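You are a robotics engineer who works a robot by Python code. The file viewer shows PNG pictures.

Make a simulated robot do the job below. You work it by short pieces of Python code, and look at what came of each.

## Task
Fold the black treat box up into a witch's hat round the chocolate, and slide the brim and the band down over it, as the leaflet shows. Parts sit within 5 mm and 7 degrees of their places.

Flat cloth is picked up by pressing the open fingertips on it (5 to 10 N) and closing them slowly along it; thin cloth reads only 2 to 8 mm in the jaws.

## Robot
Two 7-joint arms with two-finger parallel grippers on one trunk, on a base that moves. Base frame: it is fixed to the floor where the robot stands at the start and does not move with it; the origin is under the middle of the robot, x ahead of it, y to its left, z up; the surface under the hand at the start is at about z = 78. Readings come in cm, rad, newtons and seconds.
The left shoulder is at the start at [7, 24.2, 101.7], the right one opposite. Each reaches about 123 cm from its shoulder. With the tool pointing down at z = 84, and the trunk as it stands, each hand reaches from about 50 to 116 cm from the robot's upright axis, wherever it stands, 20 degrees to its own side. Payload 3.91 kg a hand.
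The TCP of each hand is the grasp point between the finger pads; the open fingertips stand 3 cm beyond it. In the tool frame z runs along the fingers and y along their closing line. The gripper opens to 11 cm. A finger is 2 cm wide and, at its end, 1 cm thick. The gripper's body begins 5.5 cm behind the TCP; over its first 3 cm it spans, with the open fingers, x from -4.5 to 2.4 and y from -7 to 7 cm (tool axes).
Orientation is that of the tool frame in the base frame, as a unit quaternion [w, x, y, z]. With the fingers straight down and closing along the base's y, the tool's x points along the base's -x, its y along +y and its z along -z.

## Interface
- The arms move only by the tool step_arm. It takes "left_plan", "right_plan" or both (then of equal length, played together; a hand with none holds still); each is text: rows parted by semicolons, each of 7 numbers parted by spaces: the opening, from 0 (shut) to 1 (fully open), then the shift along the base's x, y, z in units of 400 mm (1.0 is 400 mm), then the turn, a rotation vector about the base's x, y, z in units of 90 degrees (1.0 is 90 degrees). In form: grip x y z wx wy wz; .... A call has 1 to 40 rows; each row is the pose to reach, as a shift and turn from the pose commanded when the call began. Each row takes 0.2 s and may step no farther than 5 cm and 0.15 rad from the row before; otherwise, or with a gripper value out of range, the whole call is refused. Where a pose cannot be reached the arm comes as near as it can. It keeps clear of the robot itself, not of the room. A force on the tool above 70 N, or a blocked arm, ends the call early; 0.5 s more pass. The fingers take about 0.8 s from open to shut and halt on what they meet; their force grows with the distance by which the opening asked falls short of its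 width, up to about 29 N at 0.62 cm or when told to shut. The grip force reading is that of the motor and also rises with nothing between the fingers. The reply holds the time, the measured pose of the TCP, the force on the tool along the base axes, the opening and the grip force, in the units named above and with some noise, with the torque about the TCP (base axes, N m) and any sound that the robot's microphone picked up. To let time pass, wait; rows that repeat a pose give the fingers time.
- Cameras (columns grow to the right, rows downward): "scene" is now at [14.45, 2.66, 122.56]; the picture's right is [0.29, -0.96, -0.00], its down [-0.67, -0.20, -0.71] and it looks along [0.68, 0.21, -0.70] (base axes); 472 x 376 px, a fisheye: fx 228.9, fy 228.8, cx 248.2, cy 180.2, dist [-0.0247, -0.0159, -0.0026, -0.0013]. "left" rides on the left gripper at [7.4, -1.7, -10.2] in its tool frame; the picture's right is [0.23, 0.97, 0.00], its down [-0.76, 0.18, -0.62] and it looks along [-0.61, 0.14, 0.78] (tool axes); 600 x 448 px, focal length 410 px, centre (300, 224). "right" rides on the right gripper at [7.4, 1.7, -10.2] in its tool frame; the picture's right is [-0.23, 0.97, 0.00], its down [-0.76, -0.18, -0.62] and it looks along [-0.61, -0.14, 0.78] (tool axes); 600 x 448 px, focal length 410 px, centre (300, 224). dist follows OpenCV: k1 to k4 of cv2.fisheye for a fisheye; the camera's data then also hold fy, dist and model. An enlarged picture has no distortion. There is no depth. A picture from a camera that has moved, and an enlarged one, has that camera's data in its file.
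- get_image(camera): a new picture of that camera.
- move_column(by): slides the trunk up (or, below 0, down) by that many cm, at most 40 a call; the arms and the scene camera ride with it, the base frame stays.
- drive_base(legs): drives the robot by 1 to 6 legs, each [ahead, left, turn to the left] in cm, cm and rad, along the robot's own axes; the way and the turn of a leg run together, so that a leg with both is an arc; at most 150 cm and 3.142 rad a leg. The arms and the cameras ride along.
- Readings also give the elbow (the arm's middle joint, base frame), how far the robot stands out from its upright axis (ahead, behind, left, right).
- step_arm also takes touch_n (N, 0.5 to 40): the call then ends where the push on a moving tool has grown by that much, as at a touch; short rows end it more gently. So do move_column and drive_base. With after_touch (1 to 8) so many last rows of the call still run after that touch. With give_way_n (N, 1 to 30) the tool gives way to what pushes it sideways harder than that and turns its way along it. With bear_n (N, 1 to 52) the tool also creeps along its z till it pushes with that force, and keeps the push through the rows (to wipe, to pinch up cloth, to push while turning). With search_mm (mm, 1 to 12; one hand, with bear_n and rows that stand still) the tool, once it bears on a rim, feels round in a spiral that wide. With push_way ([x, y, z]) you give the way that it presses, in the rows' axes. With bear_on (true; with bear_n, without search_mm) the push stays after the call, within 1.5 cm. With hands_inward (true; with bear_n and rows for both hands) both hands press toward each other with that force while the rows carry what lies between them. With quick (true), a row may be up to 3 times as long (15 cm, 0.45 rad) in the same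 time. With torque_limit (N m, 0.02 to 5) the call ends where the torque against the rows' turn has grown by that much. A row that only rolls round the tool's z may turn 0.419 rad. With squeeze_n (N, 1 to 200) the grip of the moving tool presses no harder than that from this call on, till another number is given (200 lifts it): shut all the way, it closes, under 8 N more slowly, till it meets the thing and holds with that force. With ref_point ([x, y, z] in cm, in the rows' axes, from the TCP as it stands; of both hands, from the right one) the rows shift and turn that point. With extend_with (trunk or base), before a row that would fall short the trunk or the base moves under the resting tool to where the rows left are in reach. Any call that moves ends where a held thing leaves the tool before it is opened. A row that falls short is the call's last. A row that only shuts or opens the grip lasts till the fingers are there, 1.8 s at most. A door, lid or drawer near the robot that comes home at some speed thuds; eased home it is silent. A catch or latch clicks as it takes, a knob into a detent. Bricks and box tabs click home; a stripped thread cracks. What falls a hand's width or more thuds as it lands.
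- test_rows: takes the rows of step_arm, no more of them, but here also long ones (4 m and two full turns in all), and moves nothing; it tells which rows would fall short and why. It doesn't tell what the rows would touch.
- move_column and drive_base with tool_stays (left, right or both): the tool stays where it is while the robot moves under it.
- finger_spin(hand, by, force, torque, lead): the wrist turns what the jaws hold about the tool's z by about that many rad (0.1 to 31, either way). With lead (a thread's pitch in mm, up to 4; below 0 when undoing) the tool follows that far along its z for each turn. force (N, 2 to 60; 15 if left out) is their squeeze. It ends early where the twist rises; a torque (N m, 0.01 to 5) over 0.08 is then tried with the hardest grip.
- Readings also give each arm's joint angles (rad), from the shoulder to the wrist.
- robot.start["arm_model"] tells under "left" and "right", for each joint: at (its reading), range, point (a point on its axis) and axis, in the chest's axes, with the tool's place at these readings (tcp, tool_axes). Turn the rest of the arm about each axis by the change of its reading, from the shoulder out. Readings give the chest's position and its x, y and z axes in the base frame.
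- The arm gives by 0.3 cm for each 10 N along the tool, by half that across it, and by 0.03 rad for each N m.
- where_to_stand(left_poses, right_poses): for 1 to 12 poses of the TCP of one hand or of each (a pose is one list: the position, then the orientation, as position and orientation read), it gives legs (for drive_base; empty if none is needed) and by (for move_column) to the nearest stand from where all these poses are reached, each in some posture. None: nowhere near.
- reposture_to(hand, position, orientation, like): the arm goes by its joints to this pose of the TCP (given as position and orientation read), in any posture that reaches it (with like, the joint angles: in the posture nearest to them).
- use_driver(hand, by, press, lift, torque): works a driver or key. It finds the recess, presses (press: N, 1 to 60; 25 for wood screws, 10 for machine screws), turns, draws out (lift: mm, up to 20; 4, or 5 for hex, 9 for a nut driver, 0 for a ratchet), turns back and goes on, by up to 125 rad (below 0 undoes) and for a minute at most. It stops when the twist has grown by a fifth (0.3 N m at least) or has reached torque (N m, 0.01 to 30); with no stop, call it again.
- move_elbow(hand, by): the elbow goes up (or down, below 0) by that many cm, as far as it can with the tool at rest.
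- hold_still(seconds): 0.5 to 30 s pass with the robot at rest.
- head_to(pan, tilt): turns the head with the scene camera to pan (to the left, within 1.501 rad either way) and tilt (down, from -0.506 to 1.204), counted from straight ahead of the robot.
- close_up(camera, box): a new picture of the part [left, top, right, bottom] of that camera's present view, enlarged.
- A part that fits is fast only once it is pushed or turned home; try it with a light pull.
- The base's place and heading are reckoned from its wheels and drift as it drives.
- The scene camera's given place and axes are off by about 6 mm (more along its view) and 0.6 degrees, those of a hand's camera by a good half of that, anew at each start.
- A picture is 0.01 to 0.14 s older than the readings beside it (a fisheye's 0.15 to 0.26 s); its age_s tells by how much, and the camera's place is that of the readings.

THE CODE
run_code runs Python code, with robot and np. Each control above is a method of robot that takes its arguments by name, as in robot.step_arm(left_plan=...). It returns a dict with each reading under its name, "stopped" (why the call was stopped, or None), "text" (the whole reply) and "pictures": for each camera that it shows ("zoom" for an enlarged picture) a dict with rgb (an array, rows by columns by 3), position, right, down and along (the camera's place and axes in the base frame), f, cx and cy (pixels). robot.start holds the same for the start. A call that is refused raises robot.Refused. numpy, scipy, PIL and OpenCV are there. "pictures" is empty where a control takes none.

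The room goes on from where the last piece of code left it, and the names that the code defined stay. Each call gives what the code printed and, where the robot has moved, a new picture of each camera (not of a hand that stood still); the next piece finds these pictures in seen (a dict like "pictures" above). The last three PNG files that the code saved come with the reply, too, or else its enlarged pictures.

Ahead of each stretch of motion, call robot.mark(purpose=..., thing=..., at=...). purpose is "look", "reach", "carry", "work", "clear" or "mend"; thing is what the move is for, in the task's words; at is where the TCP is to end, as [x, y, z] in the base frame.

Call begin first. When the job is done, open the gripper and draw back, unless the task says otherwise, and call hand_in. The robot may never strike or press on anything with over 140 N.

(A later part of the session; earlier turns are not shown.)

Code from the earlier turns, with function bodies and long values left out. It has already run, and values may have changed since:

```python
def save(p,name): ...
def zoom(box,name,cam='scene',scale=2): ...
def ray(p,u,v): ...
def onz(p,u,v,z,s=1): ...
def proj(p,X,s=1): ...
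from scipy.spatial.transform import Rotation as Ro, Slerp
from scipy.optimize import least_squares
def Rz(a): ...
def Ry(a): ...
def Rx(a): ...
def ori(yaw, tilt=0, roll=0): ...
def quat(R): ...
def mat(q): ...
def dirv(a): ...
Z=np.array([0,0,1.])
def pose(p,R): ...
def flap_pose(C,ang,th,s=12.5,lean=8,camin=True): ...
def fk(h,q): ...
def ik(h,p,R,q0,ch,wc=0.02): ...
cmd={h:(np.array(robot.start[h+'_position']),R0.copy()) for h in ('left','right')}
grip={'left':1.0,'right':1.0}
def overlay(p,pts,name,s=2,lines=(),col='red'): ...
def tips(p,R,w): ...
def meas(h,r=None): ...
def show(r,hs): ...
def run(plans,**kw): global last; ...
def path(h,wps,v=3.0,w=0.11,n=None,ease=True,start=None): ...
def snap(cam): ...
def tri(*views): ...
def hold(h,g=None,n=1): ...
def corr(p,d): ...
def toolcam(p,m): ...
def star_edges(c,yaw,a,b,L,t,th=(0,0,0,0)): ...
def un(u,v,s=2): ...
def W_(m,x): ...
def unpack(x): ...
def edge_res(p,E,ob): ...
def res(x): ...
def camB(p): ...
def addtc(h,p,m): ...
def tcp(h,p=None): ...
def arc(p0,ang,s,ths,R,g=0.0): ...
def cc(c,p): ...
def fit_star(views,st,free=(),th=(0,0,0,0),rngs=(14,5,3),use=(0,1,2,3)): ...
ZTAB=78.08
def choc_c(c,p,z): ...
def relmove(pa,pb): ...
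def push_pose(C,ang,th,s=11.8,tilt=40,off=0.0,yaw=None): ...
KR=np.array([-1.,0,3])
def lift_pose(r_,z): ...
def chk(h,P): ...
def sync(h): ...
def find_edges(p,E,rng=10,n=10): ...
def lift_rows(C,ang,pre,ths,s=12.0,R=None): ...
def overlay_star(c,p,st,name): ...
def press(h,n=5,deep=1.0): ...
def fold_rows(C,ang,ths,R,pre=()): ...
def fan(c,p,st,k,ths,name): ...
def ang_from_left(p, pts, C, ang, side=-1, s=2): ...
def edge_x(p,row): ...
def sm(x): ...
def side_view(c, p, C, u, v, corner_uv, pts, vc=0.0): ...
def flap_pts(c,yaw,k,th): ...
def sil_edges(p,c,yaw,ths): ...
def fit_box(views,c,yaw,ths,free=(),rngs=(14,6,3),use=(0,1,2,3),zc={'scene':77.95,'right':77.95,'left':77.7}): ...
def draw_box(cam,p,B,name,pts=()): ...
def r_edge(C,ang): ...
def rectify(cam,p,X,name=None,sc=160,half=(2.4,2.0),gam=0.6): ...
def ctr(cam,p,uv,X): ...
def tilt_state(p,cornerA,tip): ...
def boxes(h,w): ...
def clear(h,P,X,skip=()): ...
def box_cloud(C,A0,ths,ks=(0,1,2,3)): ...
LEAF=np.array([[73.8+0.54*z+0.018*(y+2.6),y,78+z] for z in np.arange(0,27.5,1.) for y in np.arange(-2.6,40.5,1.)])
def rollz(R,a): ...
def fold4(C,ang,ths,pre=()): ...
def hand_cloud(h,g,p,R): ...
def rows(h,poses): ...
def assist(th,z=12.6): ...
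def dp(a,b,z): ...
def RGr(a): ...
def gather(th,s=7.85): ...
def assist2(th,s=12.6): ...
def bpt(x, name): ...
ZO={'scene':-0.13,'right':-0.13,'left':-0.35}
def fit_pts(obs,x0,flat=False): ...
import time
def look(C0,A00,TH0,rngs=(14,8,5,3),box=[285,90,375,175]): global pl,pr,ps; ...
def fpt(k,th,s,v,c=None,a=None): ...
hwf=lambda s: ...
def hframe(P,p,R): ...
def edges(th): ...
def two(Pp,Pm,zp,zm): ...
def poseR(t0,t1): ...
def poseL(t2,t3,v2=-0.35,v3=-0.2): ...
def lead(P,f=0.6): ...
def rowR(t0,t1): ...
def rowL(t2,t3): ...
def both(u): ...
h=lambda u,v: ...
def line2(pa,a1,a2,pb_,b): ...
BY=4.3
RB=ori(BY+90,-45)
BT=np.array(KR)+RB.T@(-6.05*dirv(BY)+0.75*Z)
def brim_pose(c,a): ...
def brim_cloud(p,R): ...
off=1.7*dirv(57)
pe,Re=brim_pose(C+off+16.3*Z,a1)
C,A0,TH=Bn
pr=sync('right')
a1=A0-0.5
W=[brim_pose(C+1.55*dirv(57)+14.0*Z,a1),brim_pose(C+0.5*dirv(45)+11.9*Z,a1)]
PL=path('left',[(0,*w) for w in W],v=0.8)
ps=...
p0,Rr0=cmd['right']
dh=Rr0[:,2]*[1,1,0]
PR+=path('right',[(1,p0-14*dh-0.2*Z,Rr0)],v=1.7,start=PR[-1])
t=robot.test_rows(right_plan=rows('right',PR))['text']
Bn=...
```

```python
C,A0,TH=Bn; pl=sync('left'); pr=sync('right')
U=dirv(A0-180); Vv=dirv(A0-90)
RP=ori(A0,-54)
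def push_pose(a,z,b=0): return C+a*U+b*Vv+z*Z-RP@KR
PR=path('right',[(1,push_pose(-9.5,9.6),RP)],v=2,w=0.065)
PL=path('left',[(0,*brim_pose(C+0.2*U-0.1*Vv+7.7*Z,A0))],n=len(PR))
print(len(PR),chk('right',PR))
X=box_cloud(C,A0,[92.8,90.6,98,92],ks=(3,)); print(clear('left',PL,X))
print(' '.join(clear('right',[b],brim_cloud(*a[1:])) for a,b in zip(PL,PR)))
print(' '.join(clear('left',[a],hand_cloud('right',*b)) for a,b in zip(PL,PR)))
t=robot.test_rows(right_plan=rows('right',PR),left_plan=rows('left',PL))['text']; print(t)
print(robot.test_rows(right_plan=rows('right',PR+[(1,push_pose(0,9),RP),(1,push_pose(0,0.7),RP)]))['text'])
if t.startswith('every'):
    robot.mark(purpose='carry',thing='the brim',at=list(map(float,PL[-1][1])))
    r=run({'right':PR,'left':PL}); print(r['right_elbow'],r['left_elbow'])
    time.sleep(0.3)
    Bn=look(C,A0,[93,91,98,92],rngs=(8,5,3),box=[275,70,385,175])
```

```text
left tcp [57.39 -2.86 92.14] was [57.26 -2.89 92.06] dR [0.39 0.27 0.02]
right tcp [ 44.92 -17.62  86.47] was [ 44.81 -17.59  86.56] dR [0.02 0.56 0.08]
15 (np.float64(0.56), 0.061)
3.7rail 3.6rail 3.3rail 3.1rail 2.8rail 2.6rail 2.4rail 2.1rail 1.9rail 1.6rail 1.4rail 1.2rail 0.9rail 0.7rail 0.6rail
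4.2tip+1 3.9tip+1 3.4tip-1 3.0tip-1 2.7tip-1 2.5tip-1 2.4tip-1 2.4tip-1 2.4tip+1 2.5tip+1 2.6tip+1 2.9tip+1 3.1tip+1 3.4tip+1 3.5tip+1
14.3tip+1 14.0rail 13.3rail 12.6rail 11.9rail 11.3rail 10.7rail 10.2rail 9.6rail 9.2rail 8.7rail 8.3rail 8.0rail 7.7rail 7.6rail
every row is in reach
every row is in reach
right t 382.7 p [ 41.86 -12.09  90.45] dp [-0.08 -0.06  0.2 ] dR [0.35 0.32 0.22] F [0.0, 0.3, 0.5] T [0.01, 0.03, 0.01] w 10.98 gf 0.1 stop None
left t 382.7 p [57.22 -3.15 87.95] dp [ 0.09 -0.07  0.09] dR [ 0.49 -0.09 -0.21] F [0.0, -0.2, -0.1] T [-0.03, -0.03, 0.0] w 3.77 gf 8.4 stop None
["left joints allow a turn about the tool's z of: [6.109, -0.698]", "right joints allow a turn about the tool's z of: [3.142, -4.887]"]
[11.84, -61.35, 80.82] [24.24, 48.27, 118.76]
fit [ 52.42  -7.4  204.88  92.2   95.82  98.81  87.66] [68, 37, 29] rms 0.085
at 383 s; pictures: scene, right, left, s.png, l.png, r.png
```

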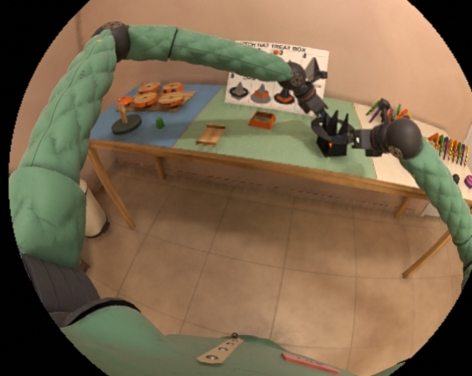

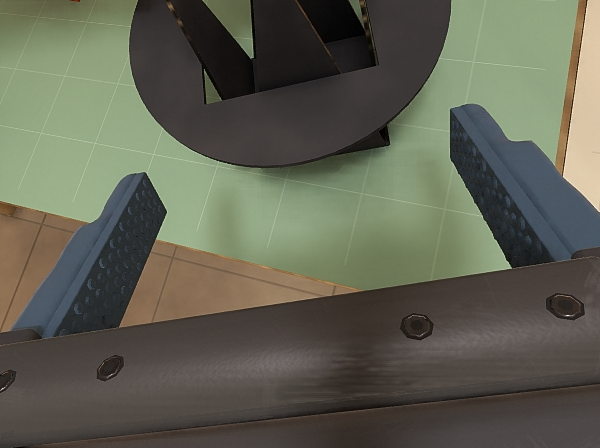

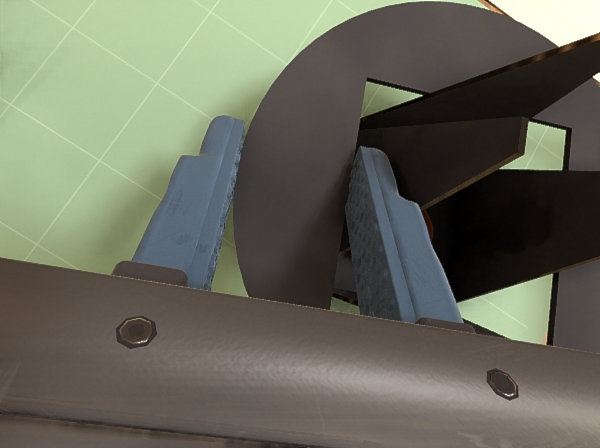

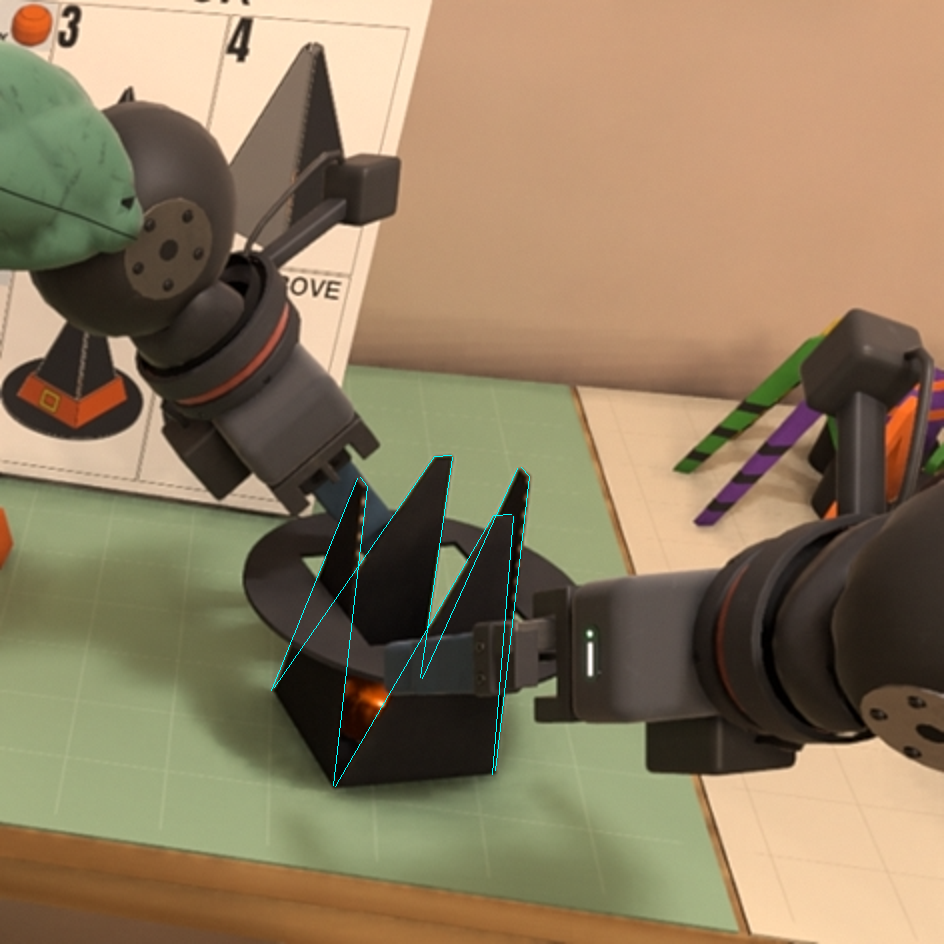

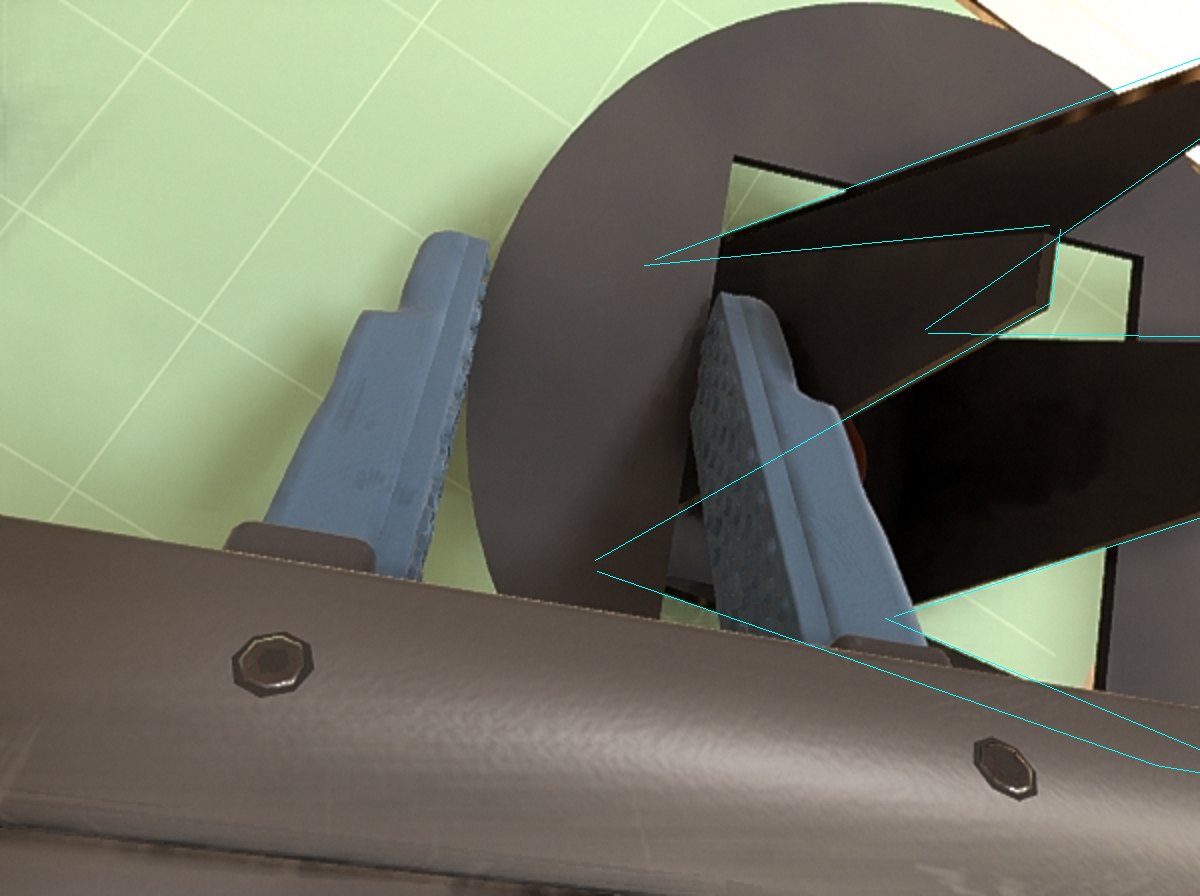

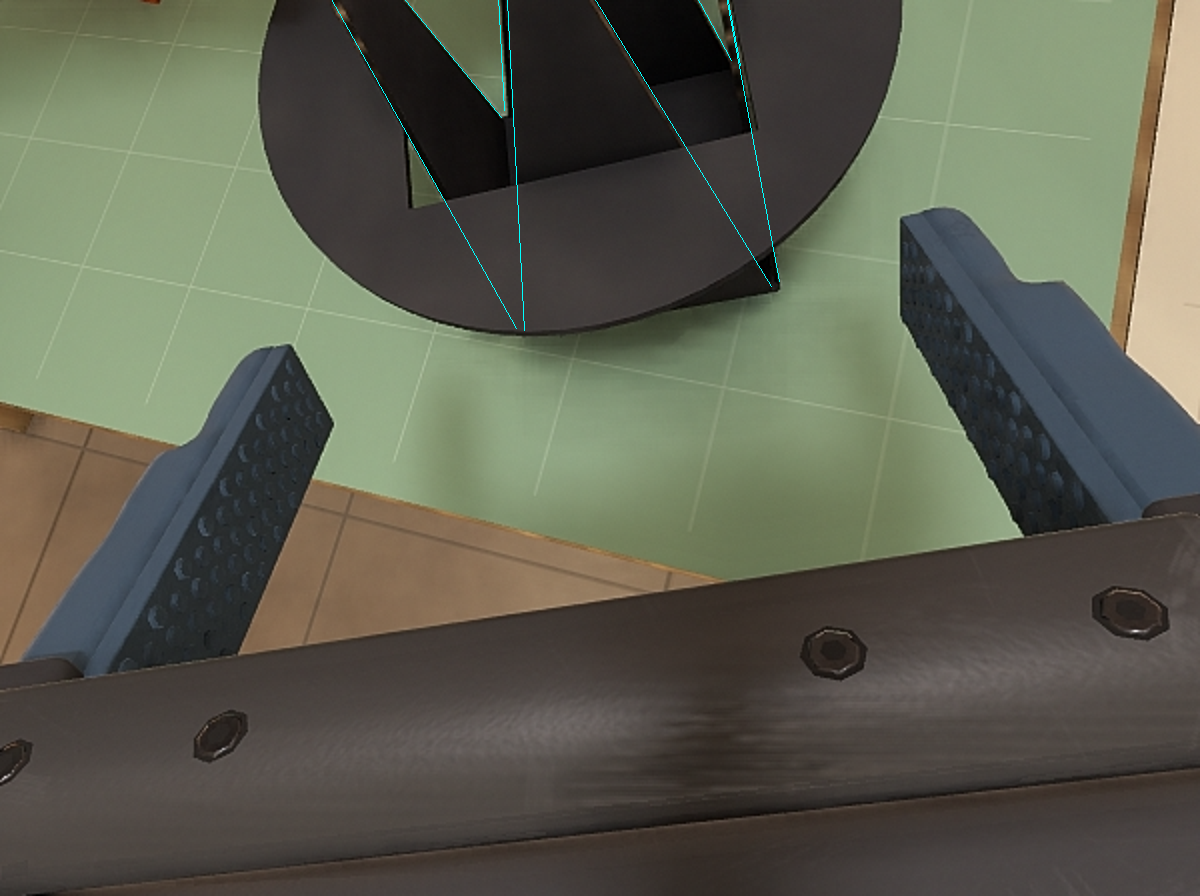

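```python
C,A0,TH=Bn; pl=sync('left')
U=dirv(A0-180); Vv=dirv(A0-90)
p0,Rl0=cmd['left']; ax=Rl0[:,2]
g=4.75/11
PL=[(4.2/11,p0,Rl0),(g,p0+0.2*U,Rl0),(g,p0+0.3*U,Rl0),(g,p0+0.3*U,Rl0)]
PL+=path('left',[(g,p0+0.3*U-3.0*ax,Rl0),(g,p0+0.6*U-7*ax,Rl0)],v=1.2,start=PL[-1])
t=robot.test_rows(left_plan=rows('left',PL))['text']; print(t,len(PL))
if t.startswith('every'):
    robot.mark(purpose='clear',thing='the brim',at=list(map(float,PL[-1][1])))
    r=run({'left':PL},squeeze_n=10)
    time.sleep(0.5)
    Bn=look(C,A0,[92,93,92,90],rngs=(14,8,5,3),box=[275,70,385,175])
```

```text
left tcp [57.17 -3.09 87.91] was [57.13 -3.08 87.86] dR [ 0.44 -0.16 -0.2 ]
every row is in reach 12
left t 385.7 p [55.39  1.73 92.94] dp [-0.14  0.12  0.08] dR [0.28 0.02 0.16] F [-0.5, -0.1, -0.9] T [0.02, 0.01, 0.02] w 4.78 gf 0.1 stop None
["left joints allow a turn about the tool's z of: [6.109, -0.698]"]
fit [ 51.95  -7.3  209.1   86.46  95.73  97.53  88.2 ] [63, 38, 27] rms 0.046
at 386 s; pictures: scene, left, s.png, l.png, r.png
```

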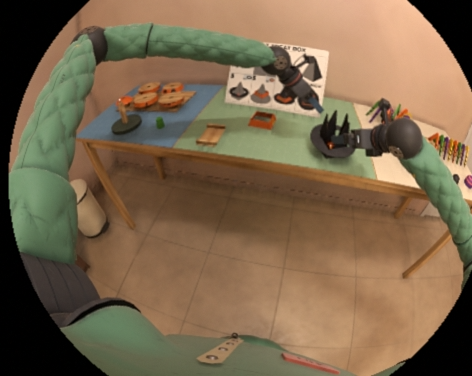

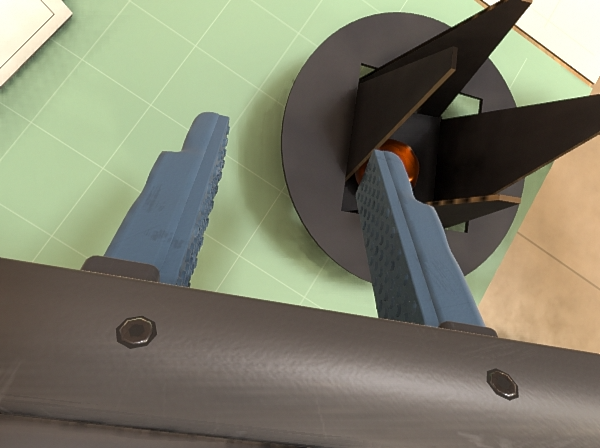

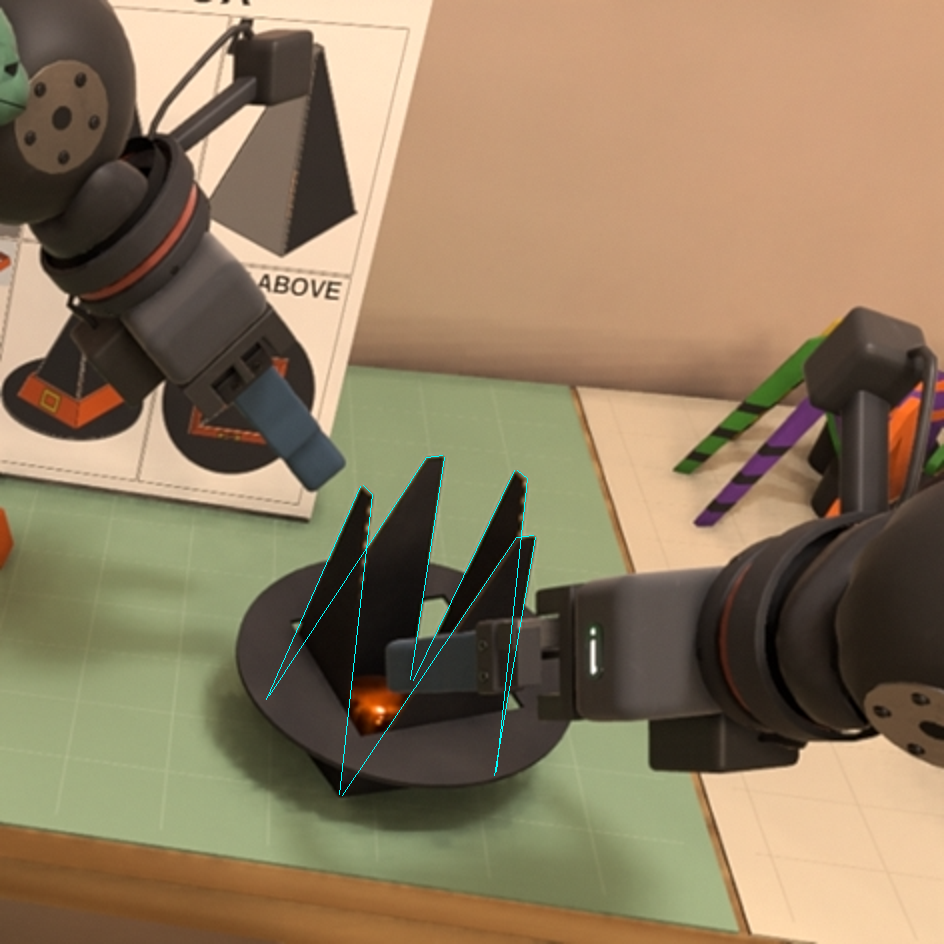

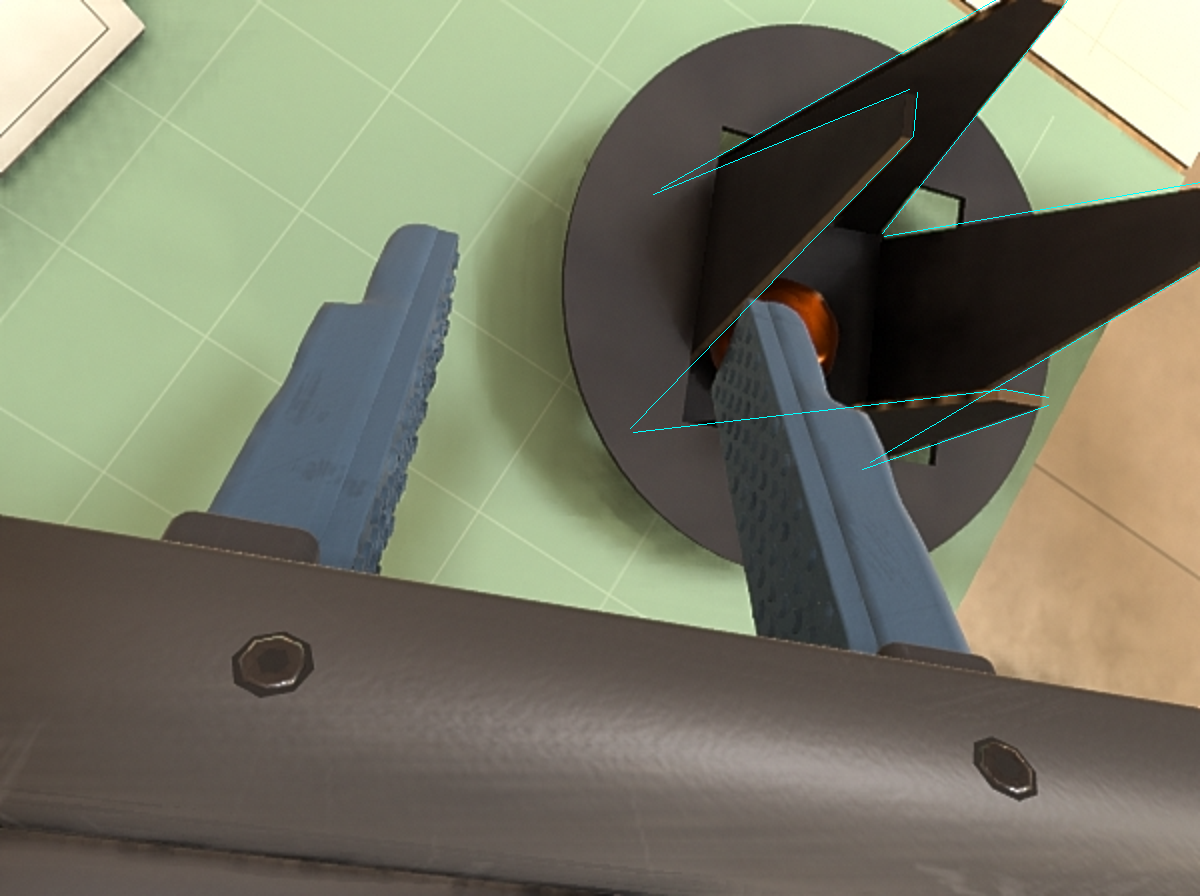

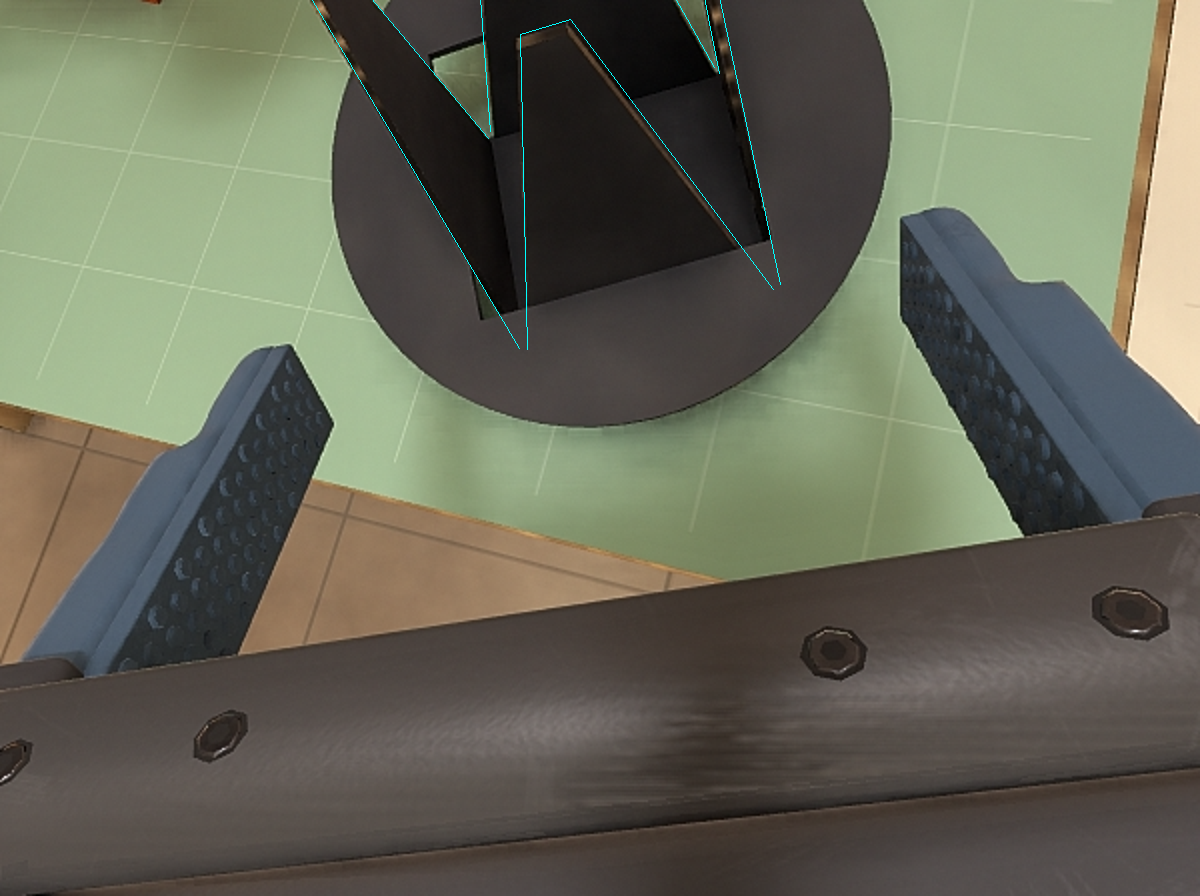

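```python
C,A0,TH=Bn; U=dirv(A0-180); Vv=dirv(A0-90)
def loc(P): return np.round([(P-C)@U,(P-C)@Vv,P[2]-ZTAB],2)
def fit_brim(obs,x0,hole=4.15,Rb=8.03):
    # x: u,v,z(top face),dyaw,tilt about U, tilt about V ; obs: cam,p,{corner k: uv},[rim uv]
    def pose(x): return C+x[0]*U+x[1]*Vv+x[2]*Z,Ro.from_rotvec(np.radians(x[4])*U+np.radians(x[5])*Vv).as_matrix()
    def f(x):
        c,Rm=pose(x); res=[]
        for cam,p,d,rim in obs:
            pc=cc(cam,p); c_=c+ZO[cam]*Z
            for k,uv in d.items():
                P=c_+Rm@(x[6]*2**.5*dirv(A0+x[3]+90*k+45)); res+=list((proj(pc,P,2)-np.array(uv))*np.linalg.norm(P-np.array(pc['position']))/pc['f']/2)
            for uv in rim:
                o,dd=ray(pc,(uv[0]+.5)/2-.5,(uv[1]+.5)/2-.5); n=Rm[:,2]; P=o+dd*((c_-o)@n)/(dd@n); res.append(np.linalg.norm(P-c_)-x[7])
        return np.r_[res,(x[6]-hole)*.5,(x[7]-Rb)*.5]
    s=least_squares(f,np.r_[x0,hole,Rb]); print('brim',s.x.round(2),'rms',s.fun.std().round(3)); return s.x
xb=fit_brim([('left',pl,{1:(722,126),0:(966,197),3:(937,466),2:(682,421)},[(800,24),(563,275),(640,480),(1000,165),(990,500)]),
             ('right',pr,{2:(428,54),3:(481,320),0:(770,240)},[(332,175),(600,425),(891,120),(400,345),(810,315)]),
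             ('scene',ps,{3:(360,736),0:(524,707)},[(237,650),(420,785)])],[0,0,3.5,0,0,0])
```

```text
brim [-0.5   0.28  4.81 -0.07 -3.11 -9.17  4.16  7.98] rms 0.08
at 386 s; pictures: none, as the robot has not moved
```

```python
pl=sync('left'); pr=sync('right')
RP=ori(A0,-54); RLp=cmd['left'][1]
def lpush(a,b,z): return C+a*U+b*Vv+z*Z-RLp@KR
PR=path('right',[(1,push_pose(-4.2,8.0,0.2),RP),(1,push_pose(-2.8,6.3,0.25),RP)],n=9,ease=True)
PL=path('left',[(0.1,lpush(5.8,3.2,8.4),RLp),(0.03,lpush(5.7,2.3,6.3),RLp)],n=9,ease=True)
PR+=path('right',[(1,push_pose(-2.5,2.0,0.05),RP)],n=12,start=PR[-1])
PL+=path('left',[(0.03,lpush(6.0,2.1,2.0),RLp)],n=12,start=PL[-1])
X=box_cloud(C,A0,TH); print(clear('left',PL,X)); print(clear('right',PR,X))
print(' '.join(clear('left',[a],hand_cloud('right',*b)) for a,b in zip(PL[::4],PR[::4])))
t=robot.test_rows(right_plan=rows('right',PR),left_plan=rows('left',PL))['text']; print(t)
if t.startswith('every'):
    robot.mark(purpose='work',thing='slide the brim down',at=list(map(float,push_pose(-2.5,0.9))))
    r=run({'right':PR,'left':PL},squeeze_n=20)
    time.sleep(0.3)
    Bn=look(C,A0,[95,95,95,95],rngs=(14,8,5,3),box=[280,85,380,180])
```

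```text
left tcp [55.39  1.74 92.89] was [55.53  1.61 92.86] dR [ 0.32 -0.05  0.27]
right tcp [ 41.86 -12.06  90.44] was [ 41.94 -12.03  90.25] dR [0.26 0.11 0.08]
2.8tip+1 2.5tip+1 2.0tip+1 1.6tip+1 1.3tip+1 1.1tip+1 1.0tip+1 1.0tip+1 1.0tip+1 1.0tip+1 1.0tip+1 1.0tip+1 1.0tip+1 0.9tip+1 0.9fin+1 0.8fin+1 0.8fin+1 0.7fin+1 0.7fin+1 0.6fin+1 0.6fin+1
4.8tip+1 4.3tip+1 3.9tip+1 3.4tip-1 2.5tip-1 1.8tip-1 1.2tip-1 1.1tip-1 1.2tip-1 1.2tip-1 1.2tip-1 1.2tip-1 1.2tip-1 1.1tip-1 1.1tip-1 1.1tip-1 1.1tip-1 1.1tip-1 1.1tip-1 1.1tip-1 1.1tip-1
10.8rail 6.3rail 4.0rail 4.0rail 4.0rail 4.0rail
every row is in reach
right t 390.2 p [48.19 -9.35 82.53] dp [ 0.06  0.02 -0.12] dR [0.32 0.53 0.12] F [-0.8, -0.5, -0.7] T [-0.03, 0.0, 0.01] w 10.98 gf 0.1 stop None
left t 390.2 p [55.59 -1.39 82.93] dp [ 0.05 -0.11  0.02] dR [ 0.41  0.14 -0.03] F [-0.2, -0.4, -0.1] T [0.0, -0.03, 0.03] w 0.32 gf 0.2 stop None
["left joints allow a turn about the tool's z of: [6.109, -0.698]", "right joints allow a turn about the tool's z of: [3.142, -4.887]"]
fit [ 51.93  -7.31 208.77  91.68  94.84  98.3   95.86] [85, 1, 4] rms 0.092
at 390 s; pictures: scene, right, left, s.png, l.png, r.png
```

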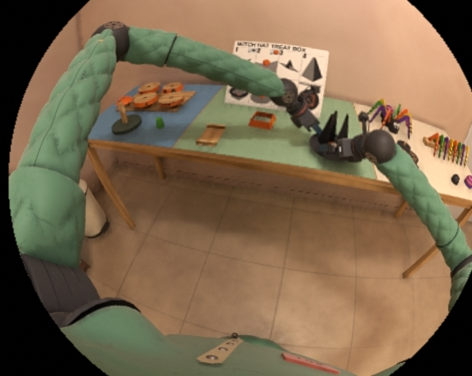

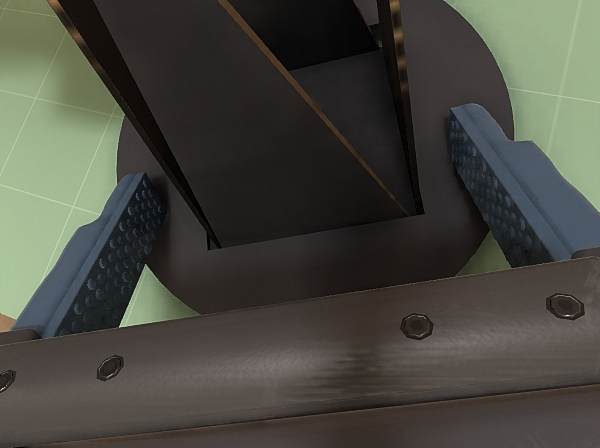

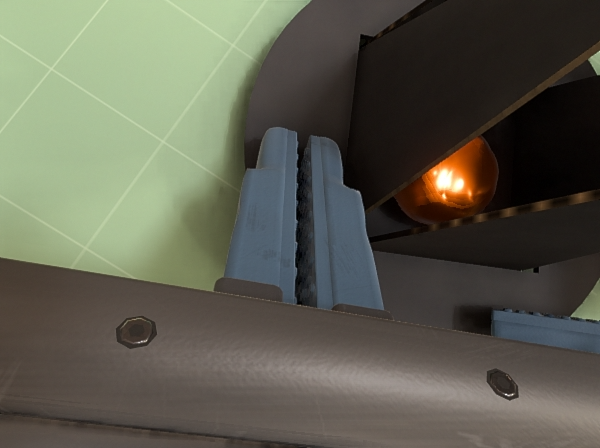

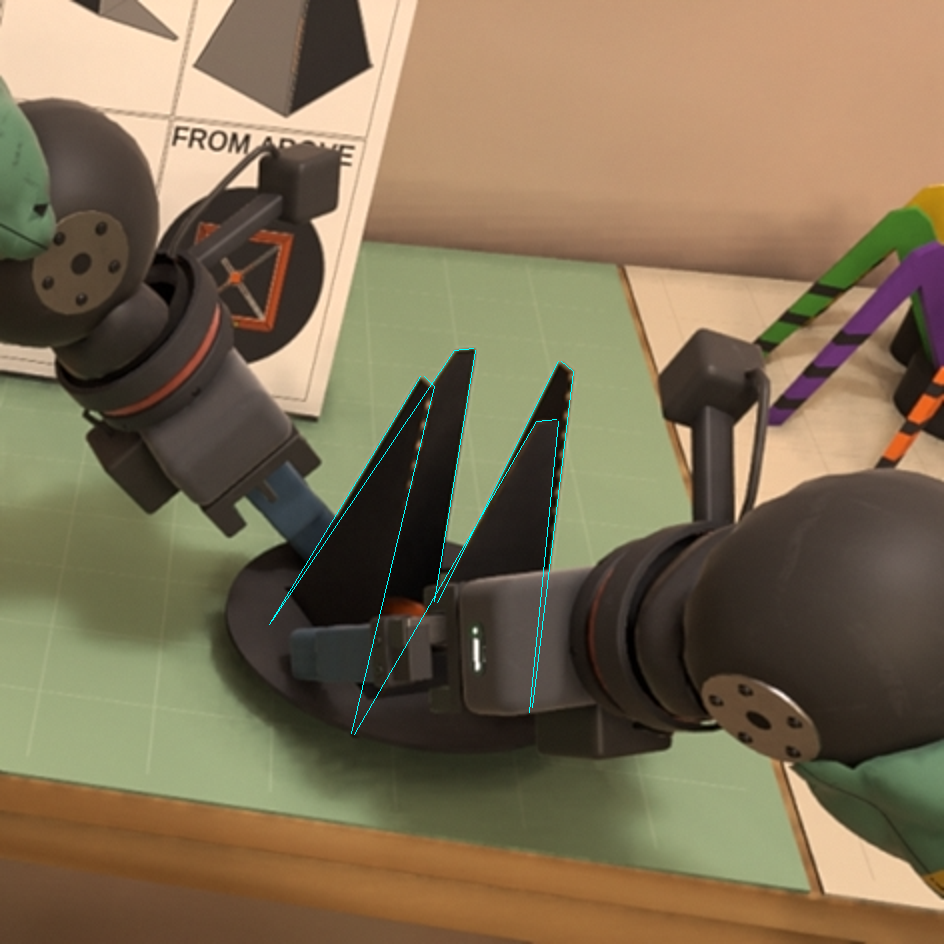

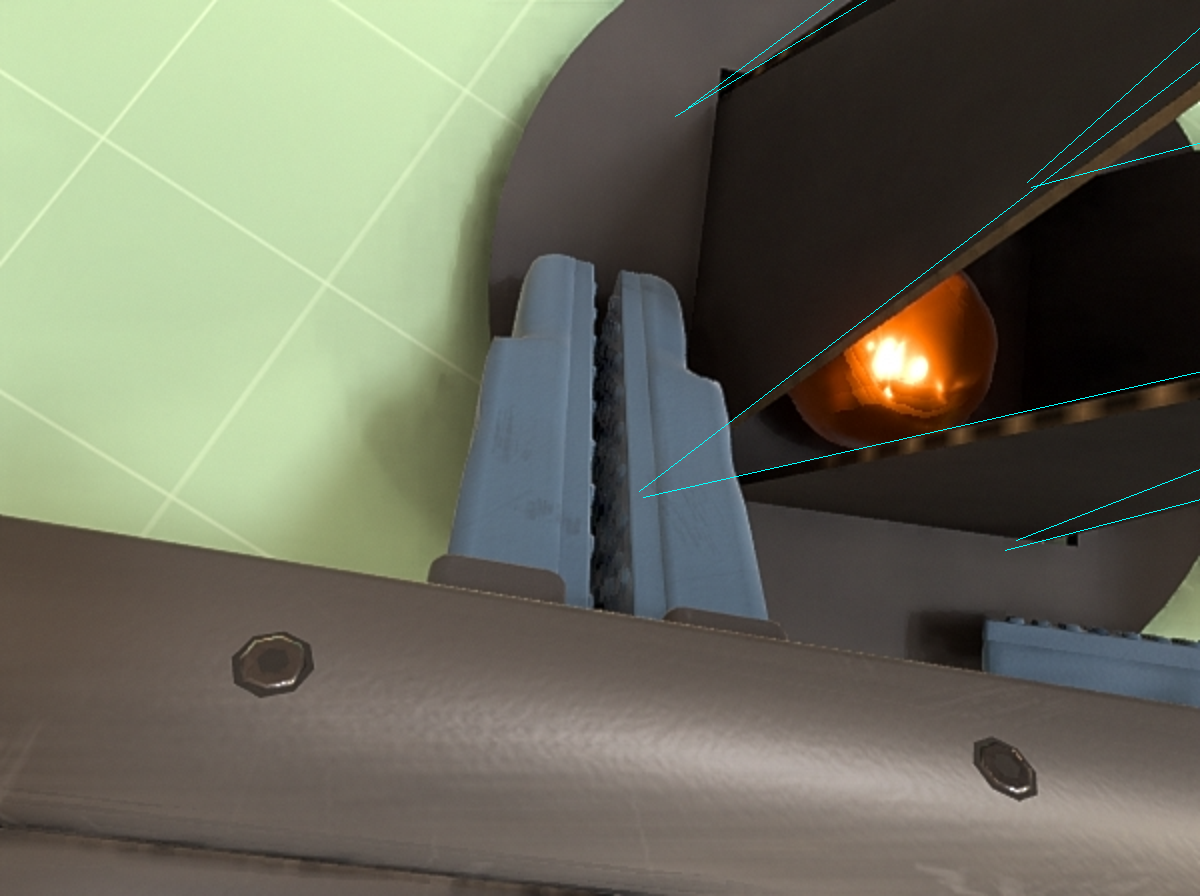

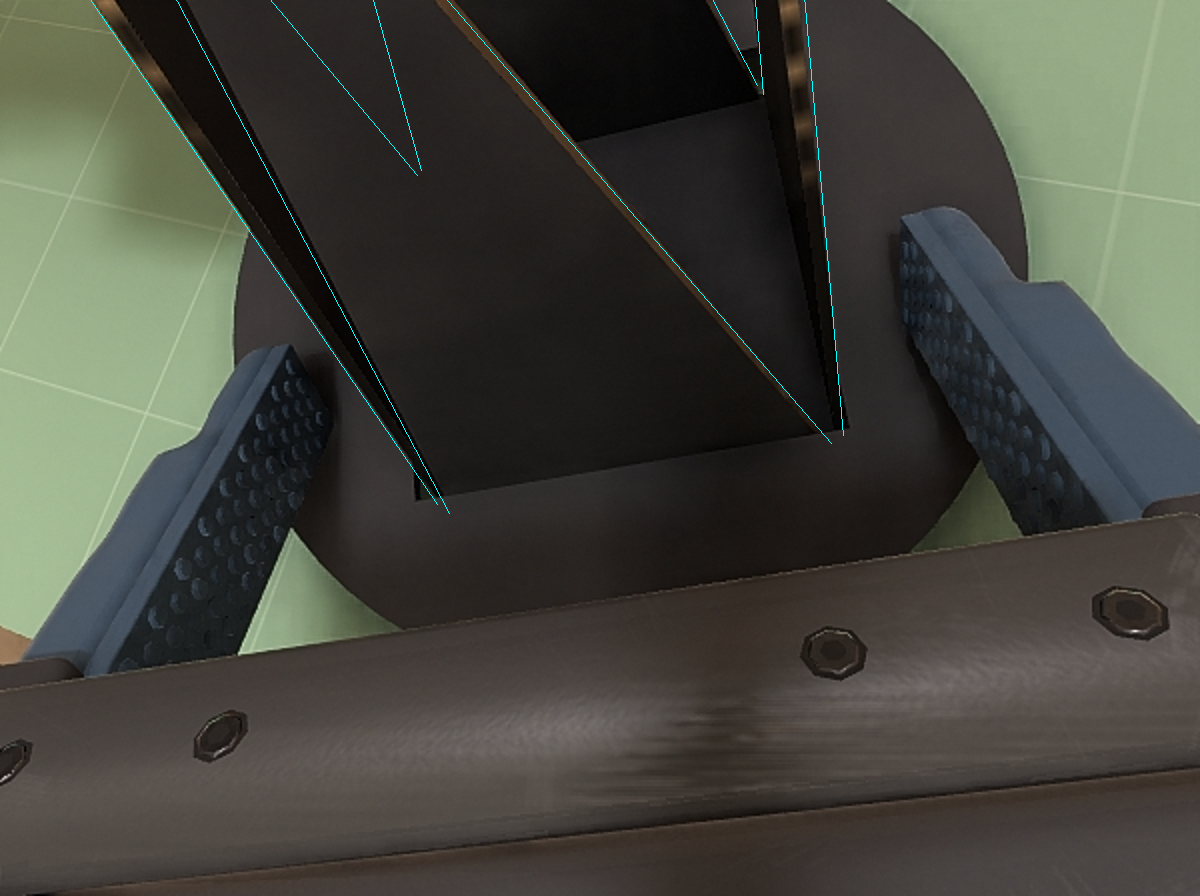

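```python
C,A0,TH=Bn
def down(dl,dr,n=5,**kw):
    PL=path('left',[(grip['left'],cmd['left'][0]-dl*Z,cmd['left'][1])],n=n,ease=False); PR=path('right',[(grip['right'],cmd['right'][0]-dr*Z,cmd['right'][1])],n=n,ease=False)
    return run({'right':PR+[PR[-1]]*2,'left':PL+[PL[-1]]*2},**kw)
r=down(0.9,0.75,touch_n=10)
time.sleep(0.3)
Bn=look(C,A0,[99,100,101,100],rngs=(20,14,8,5,3),box=[280,85,380,180])
for h_ in ('left','right'): p_,R_=meas(h_); print(h_,loc(p_+R_@np.array(KR)))
```

```text
right t 391.8 p [48.21 -9.28 81.94] dp [0.08 0.09 0.04] dR [0.13 0.48 0.02] F [-0.3, 0.9, 2.2] T [-0.07, -0.11, 0.02] w 10.98 gf 0.0 stop None
left t 391.8 p [55.58 -1.43 82.04] dp [ 0.04 -0.15  0.03] dR [ 0.26  0.11 -0.05] F [-0.4, -0.3, 1.6] T [-0.02, 0.0, 0.01] w 0.32 gf 0.7 stop None
["left joints allow a turn about the tool's z of: [6.109, -0.698]", "right joints allow a turn about the tool's z of: [3.142, -4.887]"]
fit [ 52.71  -7.55 210.78  97.72 100.   100.85 100.57] [94, 0, 0] rms 0.112
left [5.98 1.96 1.12]
right [-2.38  0.1   1.28]
at 392 s; pictures: scene, right, left, s.png, l.png, r.png
```

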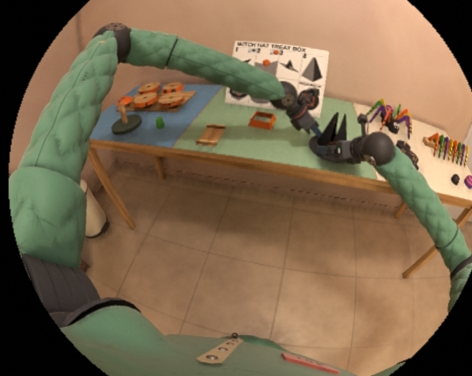

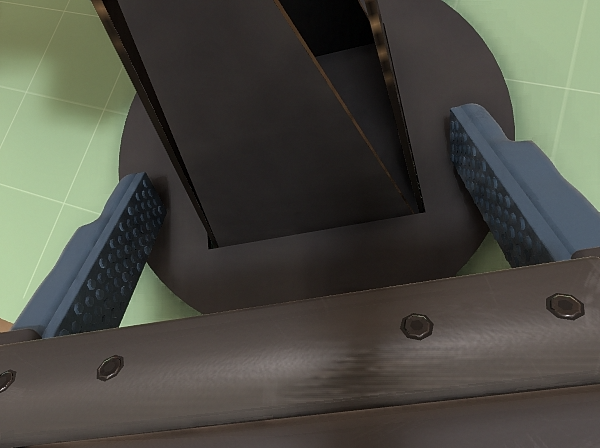

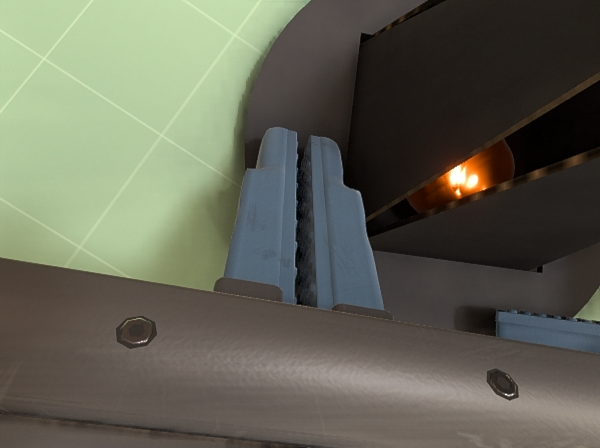

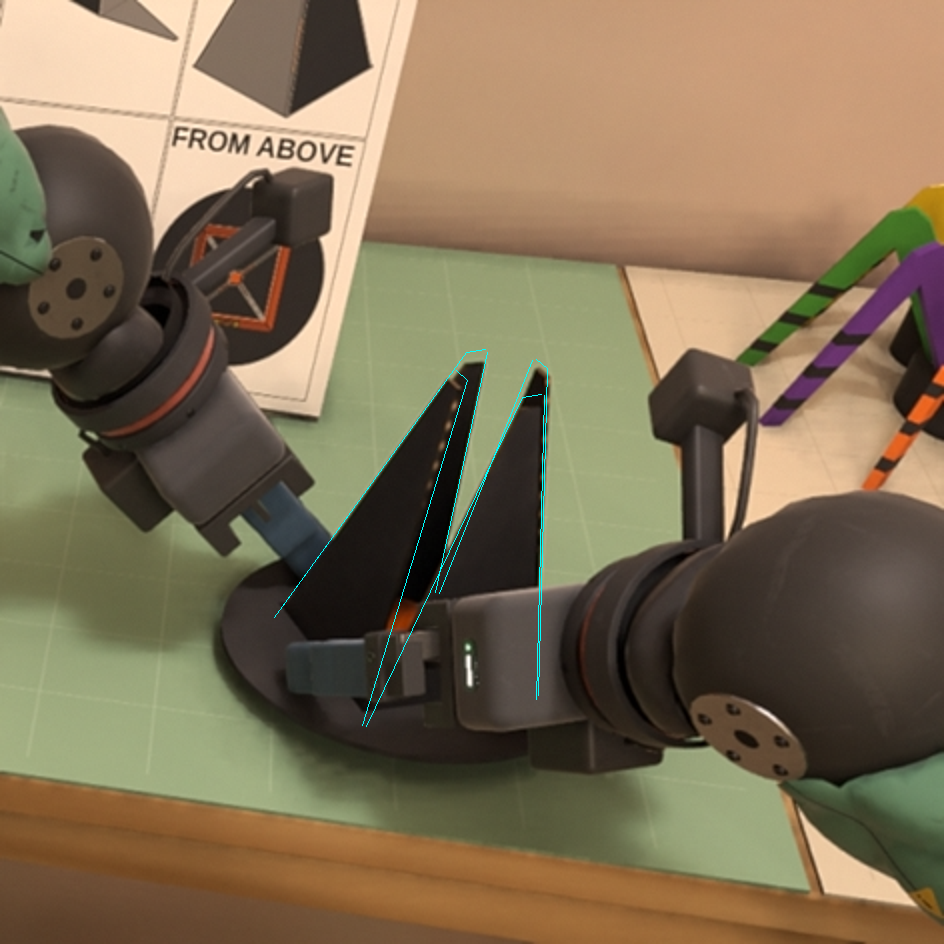

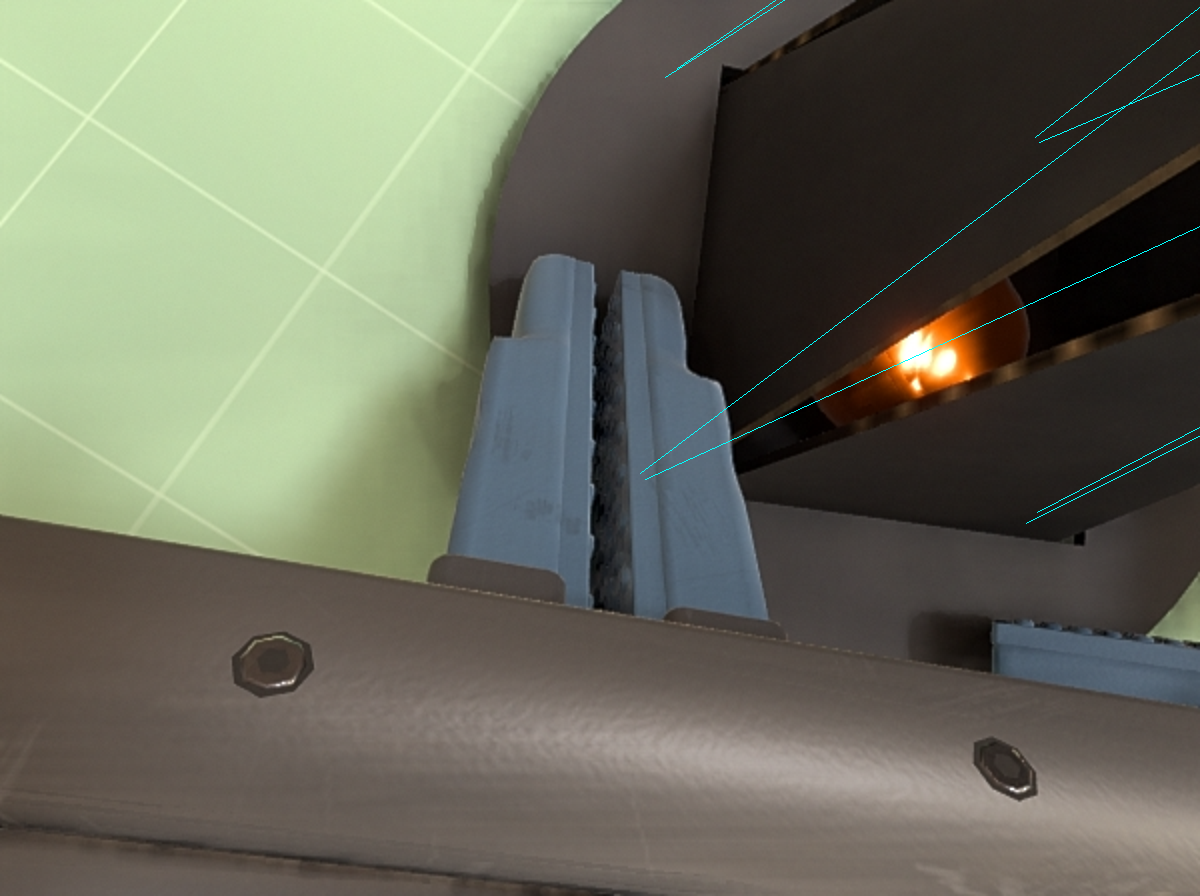

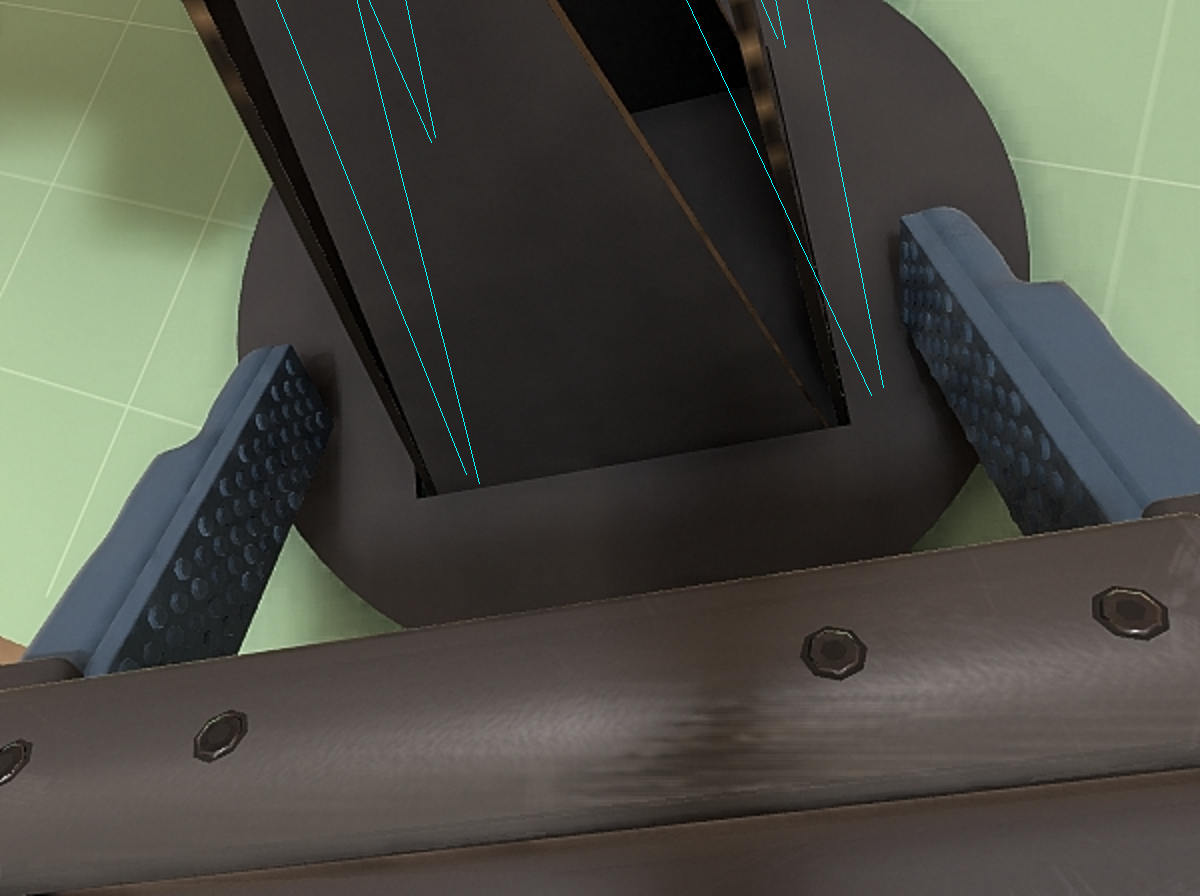

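```python
r=down(0.42,0.5,n=4,touch_n=9)
time.sleep(0.3)
def angles(TH0,box=[290,90,370,170],rngs=(14,8,5,3)):
    global ps
    ps=zoom(box,'s.png'); q=cc('scene',ps); c=np.r_[C[:2],77.95]; x=np.array(TH0,float)
    for rg in rngs:
        ob=find_edges(q,sil_edges(q,c,A0,list(x)),rg,20)
        s=least_squares(lambda t:np.r_[np.array(edge_res(q,sil_edges(q,c,A0,list(t)),ob))/0.05,(t-np.array(TH0))*0.3],x,loss='cauchy'); x=s.x
    draw_box('scene',ps,(C,A0,list(x)),'s2.png'); print('angles',x,len(ob)); return list(x)
TH=angles([103]*4)
for h_ in ('left','right'): p_,R_=meas(h_); print(h_,loc(p_+R_@np.array(KR)))
```

```text
right t 393.2 p [48.1  -9.28 81.5 ] dp [-0.03  0.09  0.1 ] dR [ 0.07  0.3  -0.02] F [-0.3, -0.4, 3.2] T [-0.12, -0.15, -0.02] w 10.98 gf 0.0 stop None
left t 393.2 p [55.63 -1.32 81.75] dp [ 0.09 -0.04  0.16] dR [ 0.29 -0.04  0.01] F [1.2, 0.9, 3.0] T [-0.03, -0.08, 0.04] w 0.32 gf 0.0 stop None
["left joints allow a turn about the tool's z of: [6.109, -0.698]", "right joints allow a turn about the tool's z of: [3.142, -4.887]"]
angles [101.92 103.85 106.03 106.15] 61
left [6.09 2.03 0.84]
right [-2.47  0.15  0.84]
at 393 s; pictures: scene, right, left, s.png, s2.png
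```

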